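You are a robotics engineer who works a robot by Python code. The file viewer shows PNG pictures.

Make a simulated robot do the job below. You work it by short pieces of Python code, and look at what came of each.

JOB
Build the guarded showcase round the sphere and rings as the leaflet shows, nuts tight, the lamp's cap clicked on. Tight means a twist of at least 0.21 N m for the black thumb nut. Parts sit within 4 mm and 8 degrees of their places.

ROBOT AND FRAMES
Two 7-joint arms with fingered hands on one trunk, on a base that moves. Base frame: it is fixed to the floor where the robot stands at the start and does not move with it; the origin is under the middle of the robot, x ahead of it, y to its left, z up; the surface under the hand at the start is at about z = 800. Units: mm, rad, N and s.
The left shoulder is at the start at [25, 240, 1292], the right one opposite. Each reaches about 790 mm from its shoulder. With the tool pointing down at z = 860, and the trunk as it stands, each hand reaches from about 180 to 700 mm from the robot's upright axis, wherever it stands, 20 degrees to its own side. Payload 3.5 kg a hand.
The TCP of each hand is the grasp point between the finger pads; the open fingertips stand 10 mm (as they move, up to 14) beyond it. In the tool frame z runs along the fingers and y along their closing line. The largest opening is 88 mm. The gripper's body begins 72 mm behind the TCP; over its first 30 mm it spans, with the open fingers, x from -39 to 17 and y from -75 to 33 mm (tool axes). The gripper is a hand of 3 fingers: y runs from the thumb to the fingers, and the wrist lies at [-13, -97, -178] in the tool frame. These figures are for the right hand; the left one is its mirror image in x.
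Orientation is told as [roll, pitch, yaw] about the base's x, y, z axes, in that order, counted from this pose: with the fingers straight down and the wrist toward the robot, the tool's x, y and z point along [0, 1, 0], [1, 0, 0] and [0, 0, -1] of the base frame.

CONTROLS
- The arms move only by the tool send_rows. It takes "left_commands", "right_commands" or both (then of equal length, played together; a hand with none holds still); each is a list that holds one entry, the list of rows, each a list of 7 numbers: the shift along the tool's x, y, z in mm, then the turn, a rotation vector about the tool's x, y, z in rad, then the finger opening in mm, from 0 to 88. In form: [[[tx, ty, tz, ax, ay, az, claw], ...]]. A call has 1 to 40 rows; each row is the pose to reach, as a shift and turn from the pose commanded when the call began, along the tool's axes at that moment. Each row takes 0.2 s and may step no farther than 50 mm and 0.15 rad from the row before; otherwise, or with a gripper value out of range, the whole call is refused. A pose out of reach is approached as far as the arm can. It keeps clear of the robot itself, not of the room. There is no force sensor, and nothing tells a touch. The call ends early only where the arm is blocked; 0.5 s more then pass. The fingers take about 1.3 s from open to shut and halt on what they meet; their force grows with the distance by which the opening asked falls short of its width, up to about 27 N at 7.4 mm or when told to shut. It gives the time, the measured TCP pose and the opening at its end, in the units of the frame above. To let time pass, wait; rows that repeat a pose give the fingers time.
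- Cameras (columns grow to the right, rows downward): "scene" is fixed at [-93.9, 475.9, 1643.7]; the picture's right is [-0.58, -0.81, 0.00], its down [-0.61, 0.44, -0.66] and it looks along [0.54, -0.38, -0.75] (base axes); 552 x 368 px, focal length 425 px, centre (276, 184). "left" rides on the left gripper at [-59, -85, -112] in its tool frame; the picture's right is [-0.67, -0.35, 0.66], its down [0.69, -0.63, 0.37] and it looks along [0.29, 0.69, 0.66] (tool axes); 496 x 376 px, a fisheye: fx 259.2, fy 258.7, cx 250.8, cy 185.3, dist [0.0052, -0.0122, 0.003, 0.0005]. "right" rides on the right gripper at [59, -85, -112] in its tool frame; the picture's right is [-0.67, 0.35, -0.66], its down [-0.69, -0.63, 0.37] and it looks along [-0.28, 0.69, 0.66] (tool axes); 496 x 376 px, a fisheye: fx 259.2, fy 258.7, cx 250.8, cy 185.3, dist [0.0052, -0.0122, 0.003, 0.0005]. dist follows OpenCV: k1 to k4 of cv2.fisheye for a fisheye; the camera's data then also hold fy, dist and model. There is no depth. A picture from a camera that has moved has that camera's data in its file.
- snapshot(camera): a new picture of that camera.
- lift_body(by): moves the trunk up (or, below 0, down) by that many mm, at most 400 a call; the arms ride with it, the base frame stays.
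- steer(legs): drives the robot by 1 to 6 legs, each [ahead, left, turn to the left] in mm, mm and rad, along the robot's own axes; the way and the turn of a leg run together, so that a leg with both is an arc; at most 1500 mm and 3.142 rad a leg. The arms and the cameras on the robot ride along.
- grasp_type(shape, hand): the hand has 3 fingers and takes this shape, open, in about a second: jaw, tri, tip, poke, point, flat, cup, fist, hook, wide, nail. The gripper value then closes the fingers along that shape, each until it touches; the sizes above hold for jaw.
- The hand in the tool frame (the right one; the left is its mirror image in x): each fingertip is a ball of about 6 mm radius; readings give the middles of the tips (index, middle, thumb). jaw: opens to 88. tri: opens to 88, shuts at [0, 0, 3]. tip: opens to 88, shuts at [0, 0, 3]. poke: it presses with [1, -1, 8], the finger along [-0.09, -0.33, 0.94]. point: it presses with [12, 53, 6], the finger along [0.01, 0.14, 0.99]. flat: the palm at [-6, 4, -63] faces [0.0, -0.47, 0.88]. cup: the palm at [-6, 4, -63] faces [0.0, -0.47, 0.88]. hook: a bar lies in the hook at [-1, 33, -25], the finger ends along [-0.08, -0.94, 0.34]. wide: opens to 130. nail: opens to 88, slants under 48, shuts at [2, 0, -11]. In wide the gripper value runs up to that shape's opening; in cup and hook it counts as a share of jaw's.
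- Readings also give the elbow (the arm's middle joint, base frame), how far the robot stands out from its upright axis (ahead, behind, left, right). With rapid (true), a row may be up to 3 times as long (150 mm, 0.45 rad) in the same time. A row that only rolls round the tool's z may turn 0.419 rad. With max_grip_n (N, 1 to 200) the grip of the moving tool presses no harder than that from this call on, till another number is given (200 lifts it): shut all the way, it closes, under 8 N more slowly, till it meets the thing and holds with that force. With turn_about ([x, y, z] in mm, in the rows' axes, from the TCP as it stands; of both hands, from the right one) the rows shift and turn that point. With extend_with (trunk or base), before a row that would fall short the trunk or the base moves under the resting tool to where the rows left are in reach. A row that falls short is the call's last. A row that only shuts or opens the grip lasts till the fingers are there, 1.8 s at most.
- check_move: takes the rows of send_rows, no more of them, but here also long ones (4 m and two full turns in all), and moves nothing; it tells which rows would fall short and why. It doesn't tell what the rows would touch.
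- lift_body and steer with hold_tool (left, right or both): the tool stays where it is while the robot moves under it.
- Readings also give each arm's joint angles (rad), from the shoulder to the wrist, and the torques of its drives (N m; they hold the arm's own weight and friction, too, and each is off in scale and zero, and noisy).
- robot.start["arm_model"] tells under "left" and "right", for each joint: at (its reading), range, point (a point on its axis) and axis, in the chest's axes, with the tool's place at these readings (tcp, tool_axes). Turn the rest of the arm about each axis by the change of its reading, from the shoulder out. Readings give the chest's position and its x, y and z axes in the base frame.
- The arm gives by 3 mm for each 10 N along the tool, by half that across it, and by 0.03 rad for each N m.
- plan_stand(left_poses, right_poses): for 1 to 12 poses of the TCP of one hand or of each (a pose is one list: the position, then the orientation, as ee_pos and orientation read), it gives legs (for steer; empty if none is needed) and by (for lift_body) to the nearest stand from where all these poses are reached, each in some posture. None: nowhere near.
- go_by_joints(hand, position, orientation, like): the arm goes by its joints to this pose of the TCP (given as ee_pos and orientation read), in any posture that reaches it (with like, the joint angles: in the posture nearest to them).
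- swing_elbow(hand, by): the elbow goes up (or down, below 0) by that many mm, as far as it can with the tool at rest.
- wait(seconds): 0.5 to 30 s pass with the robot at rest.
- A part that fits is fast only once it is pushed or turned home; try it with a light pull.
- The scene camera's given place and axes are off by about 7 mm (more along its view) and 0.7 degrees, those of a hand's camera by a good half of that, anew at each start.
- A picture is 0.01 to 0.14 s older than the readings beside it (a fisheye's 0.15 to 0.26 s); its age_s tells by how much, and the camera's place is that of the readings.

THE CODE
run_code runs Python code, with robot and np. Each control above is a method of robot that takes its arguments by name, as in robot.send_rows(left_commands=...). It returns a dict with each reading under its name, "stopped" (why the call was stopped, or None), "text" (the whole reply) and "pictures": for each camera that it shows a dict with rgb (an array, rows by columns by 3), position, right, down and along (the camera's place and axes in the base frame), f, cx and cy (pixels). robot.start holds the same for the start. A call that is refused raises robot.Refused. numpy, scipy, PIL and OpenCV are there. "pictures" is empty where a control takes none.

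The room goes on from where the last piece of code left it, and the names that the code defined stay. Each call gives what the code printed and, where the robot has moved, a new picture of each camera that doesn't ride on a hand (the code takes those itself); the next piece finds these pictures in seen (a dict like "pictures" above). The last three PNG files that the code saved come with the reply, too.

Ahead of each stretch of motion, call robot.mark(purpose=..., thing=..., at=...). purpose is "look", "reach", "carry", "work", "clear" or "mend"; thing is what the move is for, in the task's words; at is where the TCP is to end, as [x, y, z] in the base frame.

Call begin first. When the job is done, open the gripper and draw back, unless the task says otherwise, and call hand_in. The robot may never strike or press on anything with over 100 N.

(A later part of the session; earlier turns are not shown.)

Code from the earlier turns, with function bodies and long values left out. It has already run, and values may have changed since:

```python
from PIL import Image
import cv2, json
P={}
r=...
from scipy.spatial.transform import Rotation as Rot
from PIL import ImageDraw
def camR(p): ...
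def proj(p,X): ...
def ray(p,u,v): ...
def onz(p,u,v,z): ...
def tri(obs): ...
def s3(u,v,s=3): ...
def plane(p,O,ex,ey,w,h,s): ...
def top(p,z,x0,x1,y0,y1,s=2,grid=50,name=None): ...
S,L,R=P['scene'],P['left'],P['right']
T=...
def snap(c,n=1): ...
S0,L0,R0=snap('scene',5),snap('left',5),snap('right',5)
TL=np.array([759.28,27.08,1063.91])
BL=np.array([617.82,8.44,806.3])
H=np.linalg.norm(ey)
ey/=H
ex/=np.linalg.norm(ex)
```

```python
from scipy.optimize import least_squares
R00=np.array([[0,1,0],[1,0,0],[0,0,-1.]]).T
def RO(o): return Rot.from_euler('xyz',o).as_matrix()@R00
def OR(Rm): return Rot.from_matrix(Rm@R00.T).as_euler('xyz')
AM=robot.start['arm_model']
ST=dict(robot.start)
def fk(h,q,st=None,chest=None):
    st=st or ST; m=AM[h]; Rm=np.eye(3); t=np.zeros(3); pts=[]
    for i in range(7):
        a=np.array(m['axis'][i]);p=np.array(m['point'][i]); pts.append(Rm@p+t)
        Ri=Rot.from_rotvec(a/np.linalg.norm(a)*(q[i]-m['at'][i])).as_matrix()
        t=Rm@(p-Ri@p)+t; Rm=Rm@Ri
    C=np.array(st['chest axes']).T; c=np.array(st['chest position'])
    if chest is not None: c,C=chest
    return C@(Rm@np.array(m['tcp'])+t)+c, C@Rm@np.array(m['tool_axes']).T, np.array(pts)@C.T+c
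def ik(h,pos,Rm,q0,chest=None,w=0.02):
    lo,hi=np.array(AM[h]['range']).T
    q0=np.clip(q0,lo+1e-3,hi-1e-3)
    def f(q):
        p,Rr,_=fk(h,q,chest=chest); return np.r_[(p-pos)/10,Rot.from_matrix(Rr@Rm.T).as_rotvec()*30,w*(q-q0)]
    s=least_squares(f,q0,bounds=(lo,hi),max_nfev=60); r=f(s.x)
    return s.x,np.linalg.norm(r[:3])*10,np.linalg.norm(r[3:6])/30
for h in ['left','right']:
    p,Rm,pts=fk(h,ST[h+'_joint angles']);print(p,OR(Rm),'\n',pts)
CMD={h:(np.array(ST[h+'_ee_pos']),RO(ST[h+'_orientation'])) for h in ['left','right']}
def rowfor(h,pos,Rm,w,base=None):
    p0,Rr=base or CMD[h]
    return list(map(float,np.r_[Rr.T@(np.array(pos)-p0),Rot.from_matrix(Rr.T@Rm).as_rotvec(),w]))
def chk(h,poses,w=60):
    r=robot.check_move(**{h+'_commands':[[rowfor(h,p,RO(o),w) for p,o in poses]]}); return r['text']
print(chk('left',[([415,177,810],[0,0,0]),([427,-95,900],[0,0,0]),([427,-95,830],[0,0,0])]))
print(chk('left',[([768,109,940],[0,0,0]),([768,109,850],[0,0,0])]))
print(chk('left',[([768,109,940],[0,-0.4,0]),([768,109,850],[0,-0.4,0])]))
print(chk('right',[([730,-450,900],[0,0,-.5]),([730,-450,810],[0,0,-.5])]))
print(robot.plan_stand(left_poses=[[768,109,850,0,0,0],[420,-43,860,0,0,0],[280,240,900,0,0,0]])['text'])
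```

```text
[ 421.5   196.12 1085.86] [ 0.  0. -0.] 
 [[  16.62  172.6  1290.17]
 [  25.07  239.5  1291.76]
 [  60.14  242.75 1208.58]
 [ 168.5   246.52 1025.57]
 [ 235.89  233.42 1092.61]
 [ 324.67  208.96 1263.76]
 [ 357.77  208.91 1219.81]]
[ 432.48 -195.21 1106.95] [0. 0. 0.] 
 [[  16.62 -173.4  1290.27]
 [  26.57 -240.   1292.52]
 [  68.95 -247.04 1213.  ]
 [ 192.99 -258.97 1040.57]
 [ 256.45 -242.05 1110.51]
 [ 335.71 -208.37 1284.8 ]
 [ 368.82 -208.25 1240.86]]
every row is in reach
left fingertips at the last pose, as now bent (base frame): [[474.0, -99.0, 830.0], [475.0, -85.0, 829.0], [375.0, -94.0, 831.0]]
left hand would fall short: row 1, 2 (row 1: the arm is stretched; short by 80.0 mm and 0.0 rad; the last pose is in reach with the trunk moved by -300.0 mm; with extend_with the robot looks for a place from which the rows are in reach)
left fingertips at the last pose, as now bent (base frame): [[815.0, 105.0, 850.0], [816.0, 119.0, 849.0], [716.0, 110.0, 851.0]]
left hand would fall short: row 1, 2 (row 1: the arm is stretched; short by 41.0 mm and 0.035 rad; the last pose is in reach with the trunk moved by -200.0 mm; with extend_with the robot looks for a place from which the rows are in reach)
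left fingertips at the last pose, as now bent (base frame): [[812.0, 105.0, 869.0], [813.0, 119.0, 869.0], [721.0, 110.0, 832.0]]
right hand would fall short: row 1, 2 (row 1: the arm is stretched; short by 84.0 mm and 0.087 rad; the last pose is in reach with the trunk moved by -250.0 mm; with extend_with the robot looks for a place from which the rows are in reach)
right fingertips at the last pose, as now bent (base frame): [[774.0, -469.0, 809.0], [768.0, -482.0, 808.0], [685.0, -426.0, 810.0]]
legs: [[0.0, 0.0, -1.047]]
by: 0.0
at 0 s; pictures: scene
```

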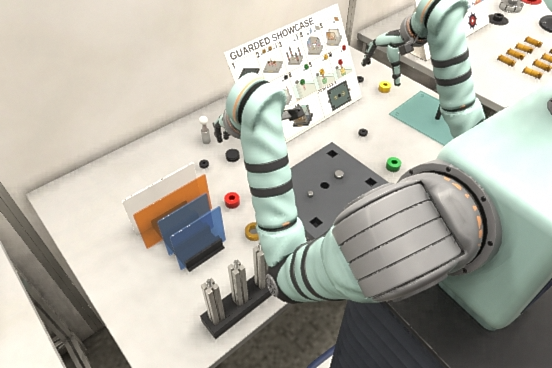

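```python
def crop(p,u0,v0,u1,v1,s=8,name=None,pts=None,grid=10,gam=1.0):
    u0,v0,u1,v1=map(int,(u0,v0,u1,v1))
    M=np.array([[s,0,(0.5-u0)*s-0.5],[0,s,(0.5-v0)*s-0.5]],float)
    a=cv2.warpAffine(p['rgb'],M,(int((u1-u0)*s),int((v1-v0)*s)),flags=cv2.INTER_CUBIC)
    if gam!=1: a=(255*(a/255.)**gam).astype(np.uint8)
    im=Image.fromarray(a); d=ImageDraw.Draw(im)
    if grid:
        for u in range(-(-u0//grid)*grid,u1,grid):
            d.text(((u-u0+.5)*s-8,0),str(u),fill=(255,0,0))
            for v in range(-(-v0//grid)*grid,v1,grid):
                x,y=(u-u0+.5)*s,(v-v0+.5)*s; d.ellipse([x-1,y-1,x+1,y+1],fill=(255,0,0))
        for v in range(-(-v0//grid)*grid,v1,grid): d.text((0,(v-v0+.5)*s-5),str(v),fill=(255,0,0))
    if pts is not None:
        for u,v in np.array(pts).reshape(-1,2):
            x,y=(u-u0+.5)*s,(v-v0+.5)*s; d.line([x-5,y,x+5,y],fill=(0,255,0));d.line([x,y-5,x,y+5],fill=(0,255,0))
    if name: im.save(name)
    return im
crop(S0,110,150,290,345,6,'a.png'); crop(L0,210,170,496,376,5,'b.png'); crop(S0,340,0,500,150,8,'c.png')
print(tri([(S0,*s3(787,742)),(L0,*s3(1298,1112))]))
print('blue front top R',tri([(S0,*s3(660,620)),(L0,*s3(935,841))]))
print('blue front top L',tri([(S0,*s3(512,708)),(L0,*s3(732,1010))]))
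print('blue front bot R',tri([(S0,*s3(677,720)),(L0,*s3(1053,862))]))
print('blue2 top R',tri([(S0,*s3(620,580)),(L0,*s3(870,748))]))
print('blue2 top L',tri([(S0,*s3(474,662)),(L0,*s3(690,918))]))
print('orange top R',tri([(S0,*s3(615,523)),(L0,*s3(860,620))]))
print('orange bot R',tri([(R0,*s3(40,213)),(L0,*s3(986,692))]))
print('grey top R',tri([(S0,*s3(580,487)),(L0,*s3(808,557)),(R0,*s3(124,18))]))
print('grey bot R',tri([(R0,*s3(100,175)),(L0,*s3(936,638))]))
```

```text
(array([289.45, 207.73, 922.83]), [array([12. , -0.1]), array([-23.5,   1. ])])
blue front top R (array([436.32, 245.95, 930.11]), [array([0.1, 0. ]), array([-0.2, -0. ])])
blue front top L (array([423.86, 366.04, 934.51]), [array([0.6, 0.6]), array([-1.1, -0.6])])
blue front bot R (array([432.61, 245.66, 806.86]), [array([0.5, 0.2]), array([-0.8, -0.2])])
blue2 top R (array([486.7 , 250.64, 929.36]), [array([-0. , -0.1]), array([0.1, 0.1])])
blue2 top L (array([474.19, 370.43, 933.99]), [array([0.5, 0.6]), array([-0.9, -0.6])])
orange top R (array([540.36, 225.16, 927.9 ]), [array([-0.1, -0.2]), array([0.2, 0.2])])
orange bot R (array([538.58, 225.35, 800.46]), [array([-0.5,  0.6]), array([-0.6, -0.6])])
grey top R (array([588.06, 229.54, 931.29]), [array([-0.2, -0.5]), array([-0.3,  0. ]), array([-0.6,  0.7])])
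grey bot R (array([591.74, 232.11, 798.33]), [array([-0.8,  1. ]), array([-1., -1.])])
at 0 s; pictures: a.png, b.png, c.png
```

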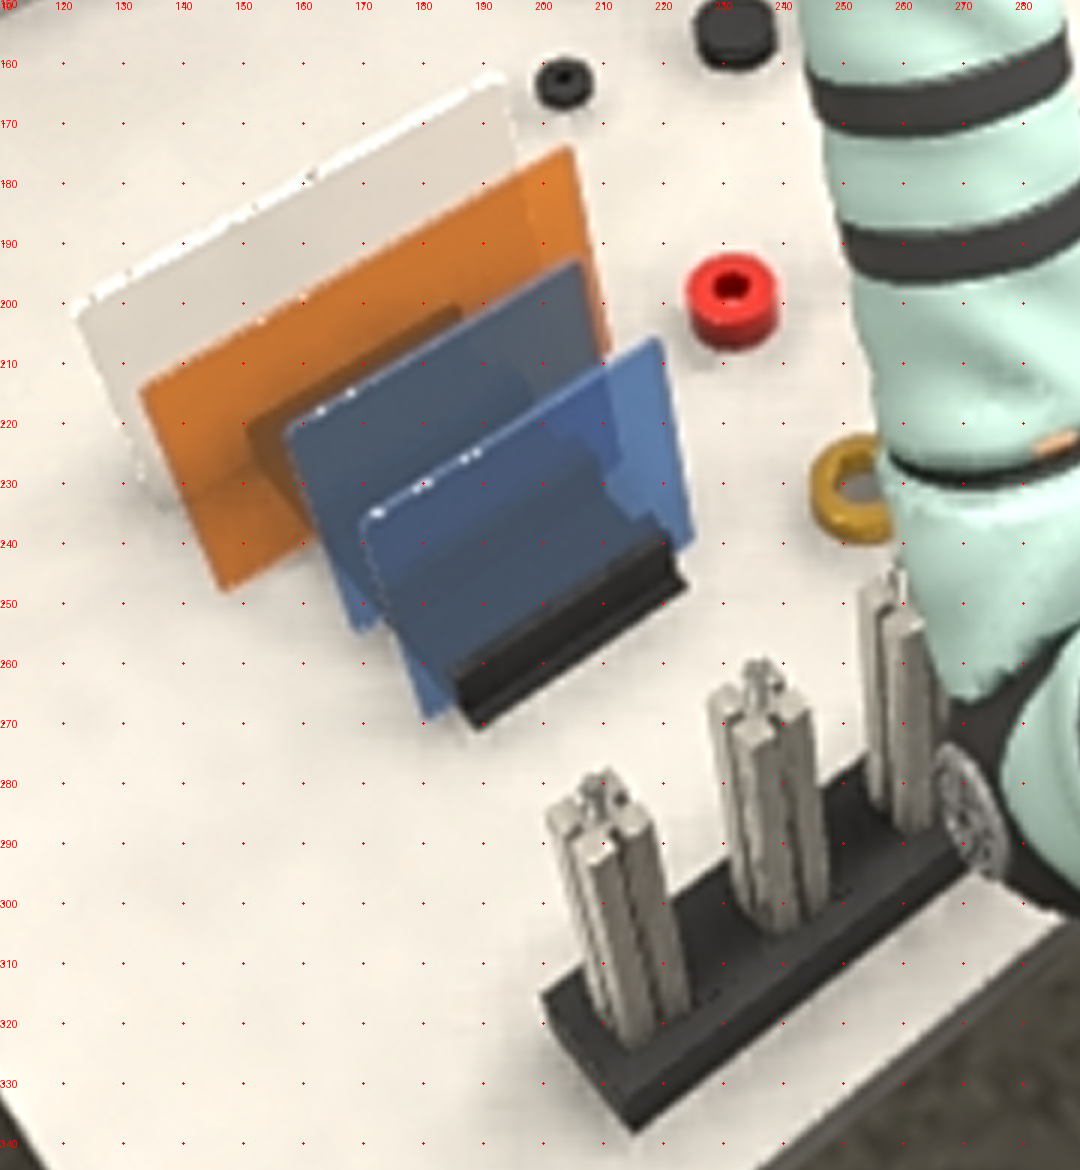

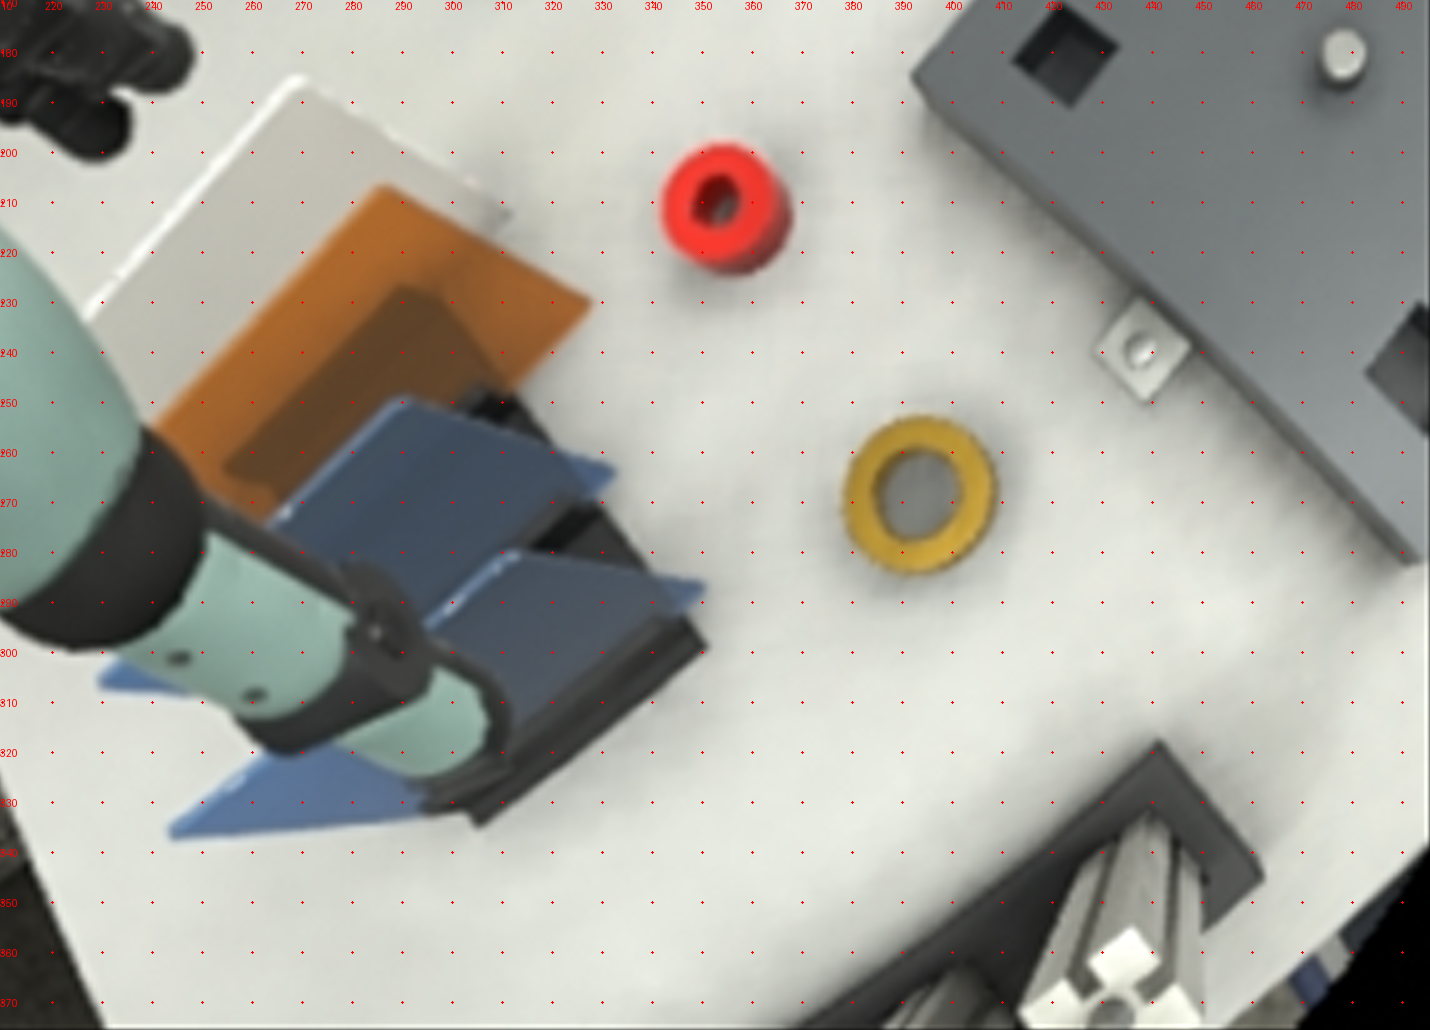

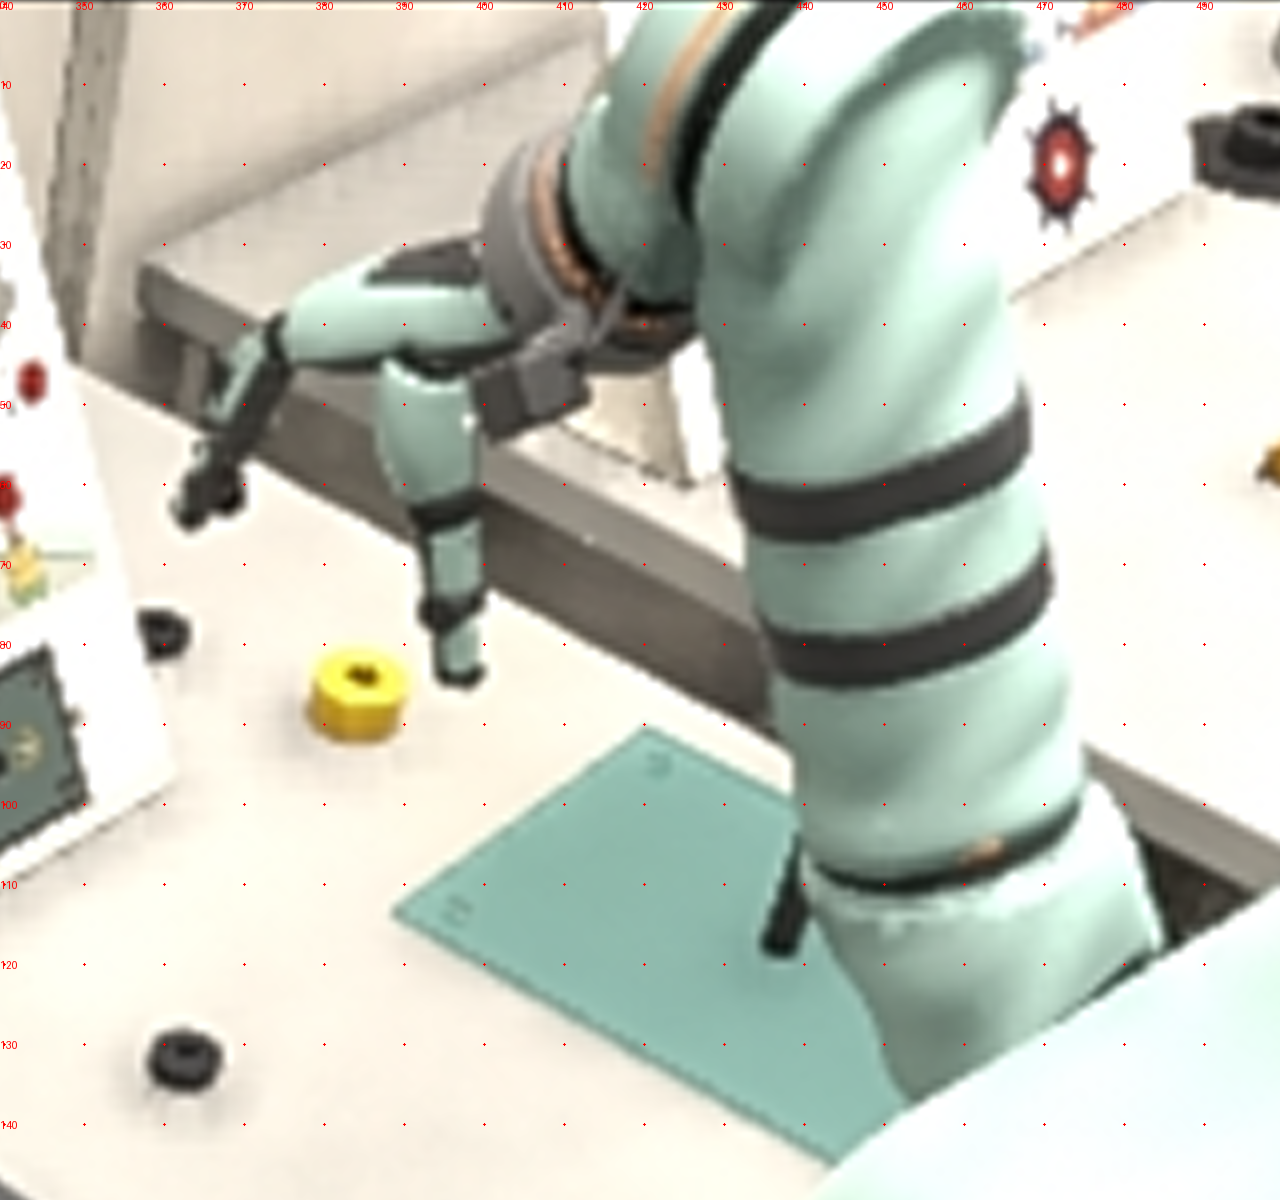

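```python
def vert(p,u,v,xy):
    d=ray(p,u,v); t=((np.array(xy)-p['position'][:2])@d[:2])/(d[:2]@d[:2]); return p['position']+d*t
b=onz(S0,215,324,812);print(b,vert(S0,208.5,293,b[:2]))
b=onz(S0,239,305,812);print(b,vert(S0,235,273.5,b[:2]))
print('ring',onz(L0,393.3,268.3,808), 'S',onz(S0,254,229.5,808))
from scipy.spatial.transform import Slerp
def pose(h,st=None):
    st=st or ST; return np.array(st[h+'_ee_pos']),RO(st[h+'_orientation'])
def upd(r):
    global ST
    ST={**ST,**{k:v for k,v in r.items() if k not in('pictures',)}}
    return r
def show(hs=('left','right')):
    print('t',ST['t'],'stopped',ST.get('stopped'))
    for h in hs: print(h,ST[h+'_ee_pos'],ST[h+'_orientation'],'w',ST[h+'_width'],'elb',ST[h+'_elbow'],'q',ST[h+'_joint angles'])
W={'left':88.,'right':88.}
def toR(o):
    o=np.array(o,float)
    if o.shape==(): return RO([0,0,float(o)])
    return RO(o) if o.shape==(3,) else o
def path(h,wps,step=40,astep=0.13,n=None,blend=True,base=None):
    p0,Rr=base or pose(h); ps=[p0];Rs=[Rr];ws=[W[h]]
    for wp in wps:
        ps.append(np.array(wp[0],float)); Rs.append(toR(wp[1]) if len(wp)>1 and wp[1] is not None else Rs[-1]); ws.append(wp[2] if len(wp)>2 and wp[2] is not None else ws[-1])
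    c=[0]
    for i in range(1,len(ps)):
        st=wps[i-1][3] if len(wps[i-1])>3 else step
        c.append(c[-1]+max(np.linalg.norm(ps[i]-ps[i-1])/st,Rot.from_matrix(Rs[i-1].T@Rs[i]).magnitude()/astep,1e-3))
    c=np.array(c); N=int(np.ceil(c[-1]+(1 if c[-1]>1.5 else 0)))
    if n is None: n=N
    # trapezoid profile
    if n>=3:
        v=np.ones(n); v[0]=v[-1]=0.5; s=np.cumsum(v)/v.sum()*c[-1]
    else: s=np.arange(1,n+1)/n*c[-1]
    s[-1]=c[-1]; s=np.minimum(s,c[-1])
    sl=Slerp(c,Rot.from_matrix(np.array(Rs))); ps=np.array(ps)
    out=[(np.array([np.interp(t,c,ps[:,k]) for k in range(3)]),sl(t).as_matrix(),float(np.interp(t,c,ws))) for t in s]
    return out
def mk(left=None,right=None,**kw):
    hs={h:w for h,w in(('left',left),('right',right)) if w}
    n=max(len(path(h,w,**kw)) for h,w in hs.items())
    return {h:path(h,w,n=n,**kw) for h,w in hs.items()}
def send(pp,check=False,**kw):
    cmd={h+'_commands':[[rowfor(h,p,Rm,w,pose(h)) for p,Rm,w in v]] for h,v in pp.items()}
    if check: return robot.check_move(**cmd,**kw)['text']
    r=upd(robot.send_rows(**cmd,**kw))
    for h,v in pp.items(): W[h]=v[-1][2]
    if r['stopped'] or 'short' in r['text']: print('!!',r['stopped'],r['text'][:400])
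    return r
def go(left=None,right=None,check=False,step=40,astep=0.13,**kw):
    pp=mk(left,right,step=step,astep=astep)
    r=send(pp,check,**kw)
    if check: print(len(list(pp.values())[0]),'rows:',r)
    else: show(pp.keys())
    return r
def segd(a,b,c,d):
    A=a+np.linspace(0,1,30)[:,None]*(b-a);B=c+np.linspace(0,1,15)[:,None]*(d-c)
    return np.linalg.norm(A[:,None]-B[None],axis=2).min()
posts=[np.array([287-5.4*i,183+57*i,945.]) for i in range(4)]
q=np.array(ST['left_joint angles'])
for yaw in [0,.4,.7,1.0,1.3]:
    qq=q.copy()
    for z in np.linspace(1080,806,8):
        qq,e1,e2=ik('left',np.array([415,177,z]),RO([0,0,yaw*min(1,(1083-z)/150)]),qq)
    _,_,pts=fk('left',qq)
    print(yaw,qq,round(e1,1),round(e2,3),pts[3],pts[5],[round(segd(pts[4],pts[5],p,p-[0,0,140])) for p in posts])
go(left=[([415,170,940],0.7,70)],right=[([335,-350,985],0,88)],check=True)
```

```text
[267.46 369.9  812.  ] [266.7  367.37 944.04]
[274.02 308.53 812.  ] [273.57 307.55 942.19]
ring [412.53 175.58 808.  ] S [418.38 175.66 808.  ]
0 [ 0.13  0.4  -0.56  1.7   0.33 -1.23  1.05] 0.0 0.0 [  75.86  341.8  1011.16] [318.08 189.74 983.86] [45, 44, 76, 116]
0.4 [ 0.19  0.35 -0.64  1.66  0.24 -1.54  1.62] 0.0 0.0 [  93.35  324.69 1009.4 ] [320.77 151.01 983.86] [39, 58, 93, 130]
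0.7 [ 0.23  0.26 -0.63  1.59  0.24 -1.78  1.96] 0.0 0.0 [ 104.56  297.63 1005.63] [332.67 124.33 983.87] [41, 68, 105, 144]
1.0 [ 0.25  0.13 -0.55  1.49  0.23 -1.98  2.23] 0.0 0.0 [ 112.4   259.87 1002.84] [351.91 102.35 983.87] [46, 81, 122, 165]
1.3 [ 0.29 -0.02 -0.4   1.36  0.19 -2.13  2.46] 0.0 0.0 [ 122.    217.9  1006.11] [376.79  87.05 983.87] [56, 98, 143, 192]
7 rows: every row is in reach
left fingertips at the last pose, as now bent (base frame): [[454.0, 199.0, 940.0], [446.0, 210.0, 939.0], [375.0, 139.0, 941.0]]
right fingertips at the last pose, as now bent (base frame): [[383.0, -344.0, 984.0], [384.0, -358.0, 983.0], [284.0, -350.0, 985.0]]
at 0 s; pictures: scene
```

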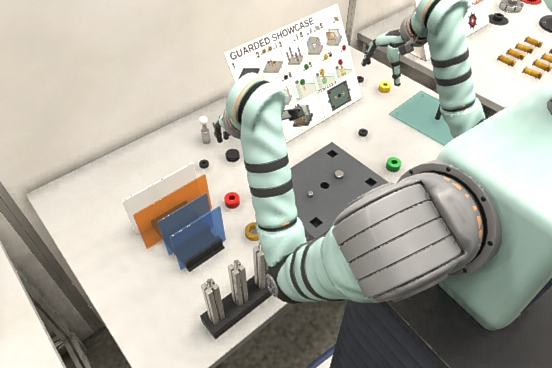

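```python
import time, re
t0=time.time()
for z in [700,850,1000]:
    out=[]
    for x in range(600,900,20):
        t=chk('left',[([x,227,z],[0,0,0])])
        m=re.search(r'trunk moved by (-?[\d.]+)',t)
        out.append((x,'ok' if 'every row' in t else (m.group(1) if m else 'no')))
    print(z,out)
print(time.time()-t0)
print(t)
```

```text
700 [(600, '-100.0'), (620, '-150.0'), (640, '-150.0'), (660, '-200.0'), (680, '-200.0'), (700, '-200.0'), (720, '-250.0'), (740, '-250.0'), (760, '-300.0'), (780, '-300.0'), (800, '-350.0'), (820, '-350.0'), (840, '-350.0'), (860, '-350.0'), (880, '-300.0')]
850 [(600, 'ok'), (620, 'ok'), (640, 'ok'), (660, '-100.0'), (680, '-150.0'), (700, '-150.0'), (720, '-200.0'), (740, '-200.0'), (760, '-250.0'), (780, '-300.0'), (800, '-350.0'), (820, '-300.0'), (840, '-350.0'), (860, '-300.0'), (880, '-300.0')]
1000 [(600, 'ok'), (620, 'ok'), (640, 'ok'), (660, 'ok'), (680, 'ok'), (700, 'ok'), (720, '-150.0'), (740, '-100.0'), (760, '-150.0'), (780, '-200.0'), (800, '-300.0'), (820, '-150.0'), (840, '-300.0'), (860, 'no'), (880, '-150.0')]
30.701704263687134
left hand would fall short: row 1 (row 1: the arm is stretched; short by 166.0 mm and 0.0 rad; no clear posture reaches the last pose from here; it does with the base 200.0 mm ahead and 0.0 to the left and the trunk moved by -150.0; with extend_with the robot looks for a place from which the rows are in reach)
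left fingertips at the last pose, as now bent (base frame): [[927.0, 223.0, 1000.0], [928.0, 237.0, 999.0], [828.0, 228.0, 1001.0]]
at 0 s; pictures: scene
```

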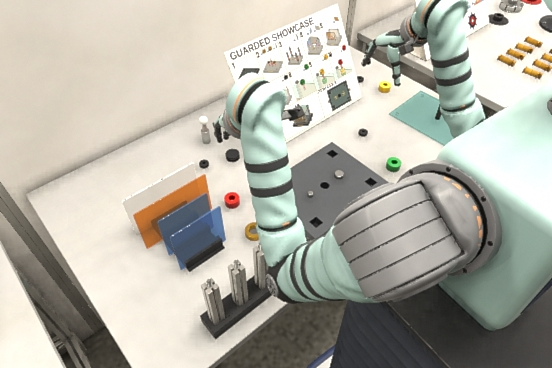

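```python
LOG=[]
def shot(h,n=3,tag=None):
    p=snap(h,n); p['h']=h; p['tag']=tag
    if h!='scene': p['tcp'],p['Rt']=pose(h); p['tips']=np.array(ST[h+'_fingertips'])
    p['id']=len(LOG); LOG.append(p); return p
for h,p in(('scene',S0),('left',L0),('right',R0)):
    p['h']=h;p['id']=len(LOG);p['tag']='start'
    if h!='scene': p['tcp'],p['Rt']=pose(h); p['tips']=np.array(ST[h+'_fingertips'])
    LOG.append(p)
def full(p,name,s=3): 
    im=Image.fromarray(p['rgb']); im.resize((im.width*s,im.height*s),Image.LANCZOS).save(name)
robot.mark(purpose='look',thing='small ring and fourth nut',at=[335,-330,985])
go(right=[([335,-330,985],0,70)])
R1=shot('right'); full(R1,'a.png'); top(R1,800,100,800,-700,100,s=1.6,name='b.png')
print(R1['Rt'].T@(R1['position']-R1['tcp']),R0['Rt'].T@(R0['position']-R0['tcp']))
```

```text
t 2.7 stopped None
right [335.4, -328.9, 987.0] [0.002, 0.003, 0.0] w 72.9 elb [-4.7, -361.5, 1014.0] q [-0.14, 0.396, 0.208, 2.368, 1.072, -1.918, 0.733]
[  56.92  -84.83 -111.03] [  59.42  -85.61 -109.9 ]
at 3 s; pictures: scene, a.png, b.png
```

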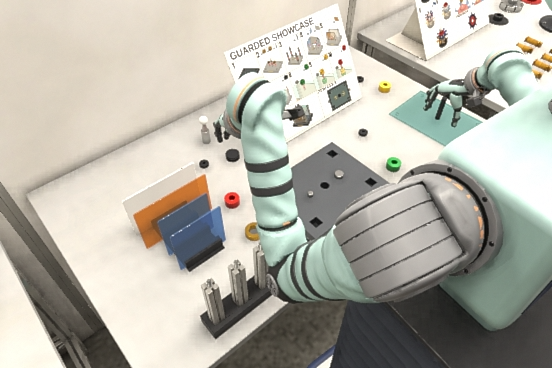

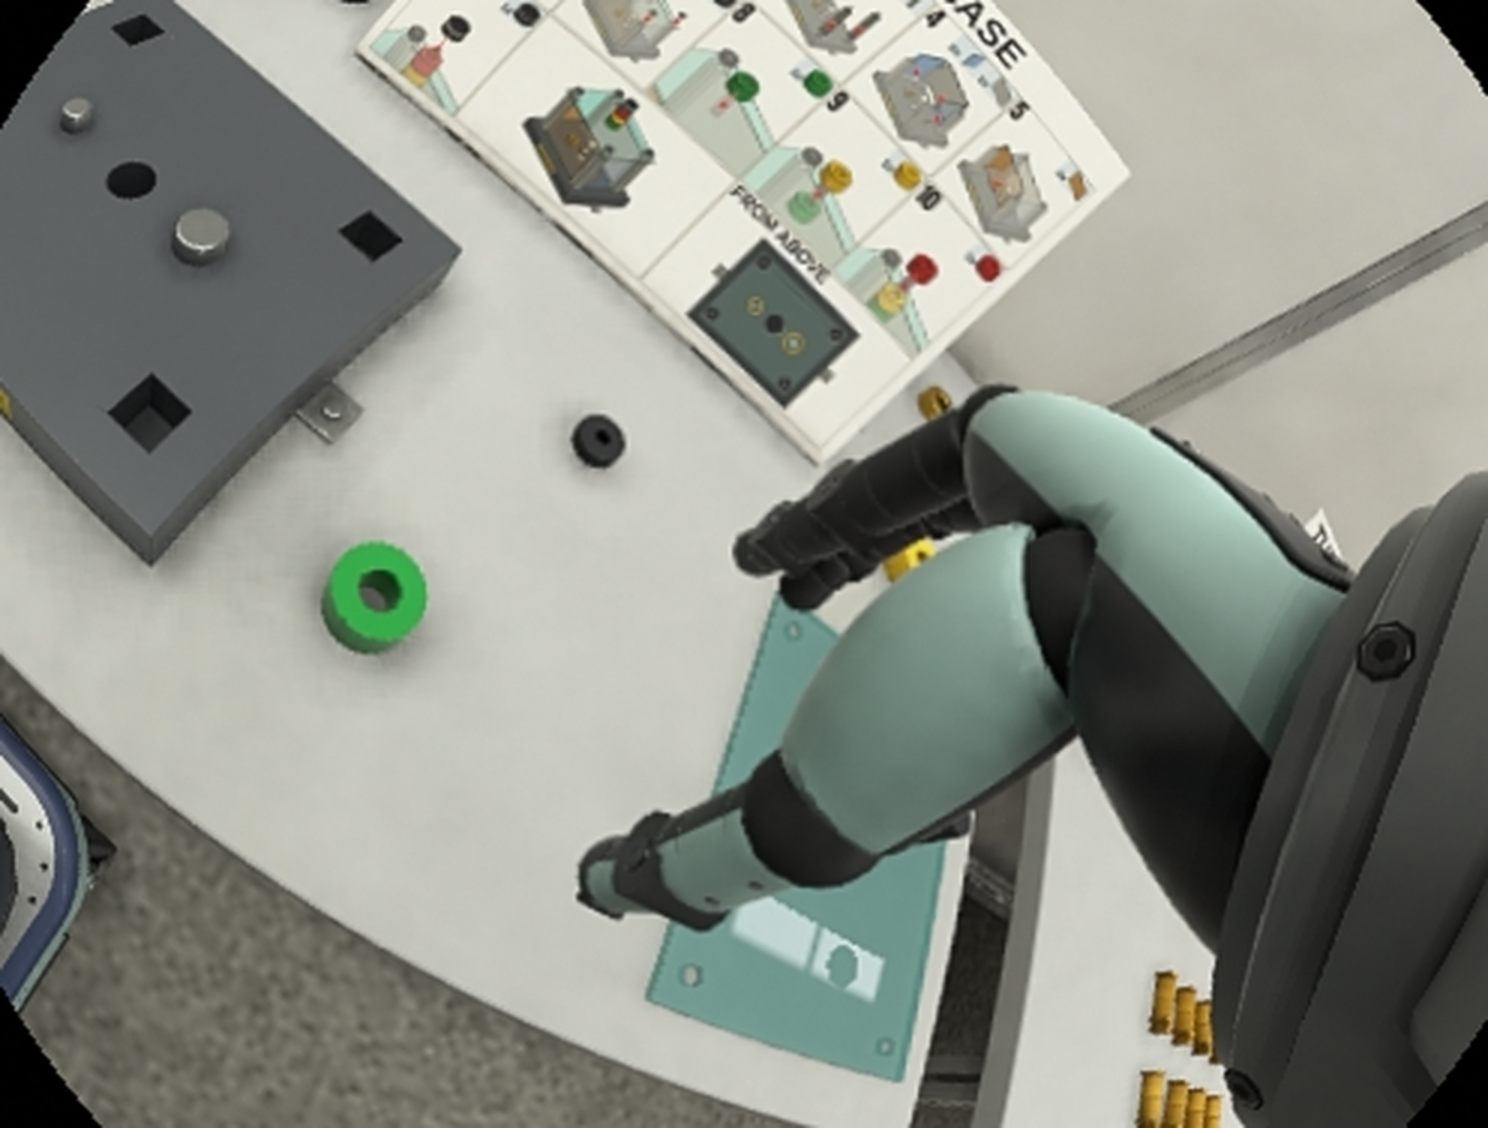

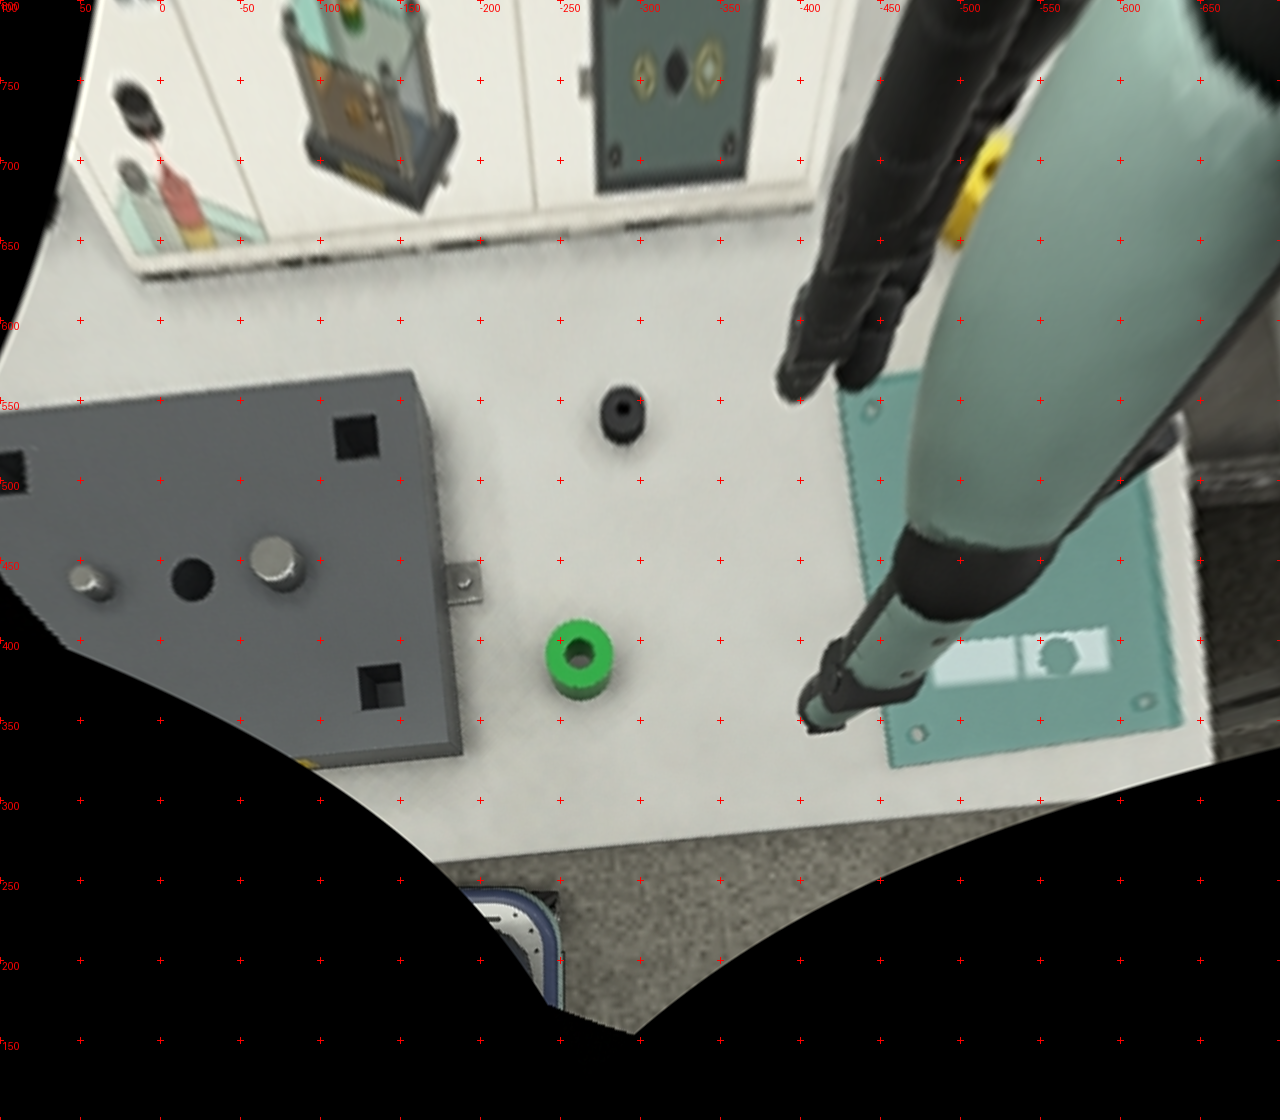

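```python
print(R1['position']-R0['position'],Rot.from_matrix(camR(R1).T@camR(R0)).as_rotvec()*1000)
print('small ring',onz(R1,*s3(935,402),806))
print('leaf BR',onz(R1,*s3(818,464),800), tri([(S0,*s3(1017,10)),(R1,*s3(1131,173))]))
S1=shot('scene',5)
crop(R1,250,90,370,210,9,'a.png'); top(S1,800,200,950,-700,600,s=1.2,name='b.png')
print(robot.snapshot(camera='right')['text'], robot.snapshot(camera='right')['pictures']['right']['position'],R1['position'])
top(L0,800,400,1000,-200,700,s=1.6,name='c.png')
```

```text
[ -98.6 -135.2 -117.9] [ 0.64  2.29 -0.46]
small ring [ 867.42 -479.02  806.  ]
leaf BR [ 672.91 -408.29  800.  ] (array([ 791.25, -382.88, 1066.19]), [array([ 1.1, -1.6]), array([-2.5, -0.3])])
taken [ 250.9 -272.2 1098.4] [ 250.9 -272.2 1098.4]
at 3 s; pictures: a.png, b.png, c.png
```

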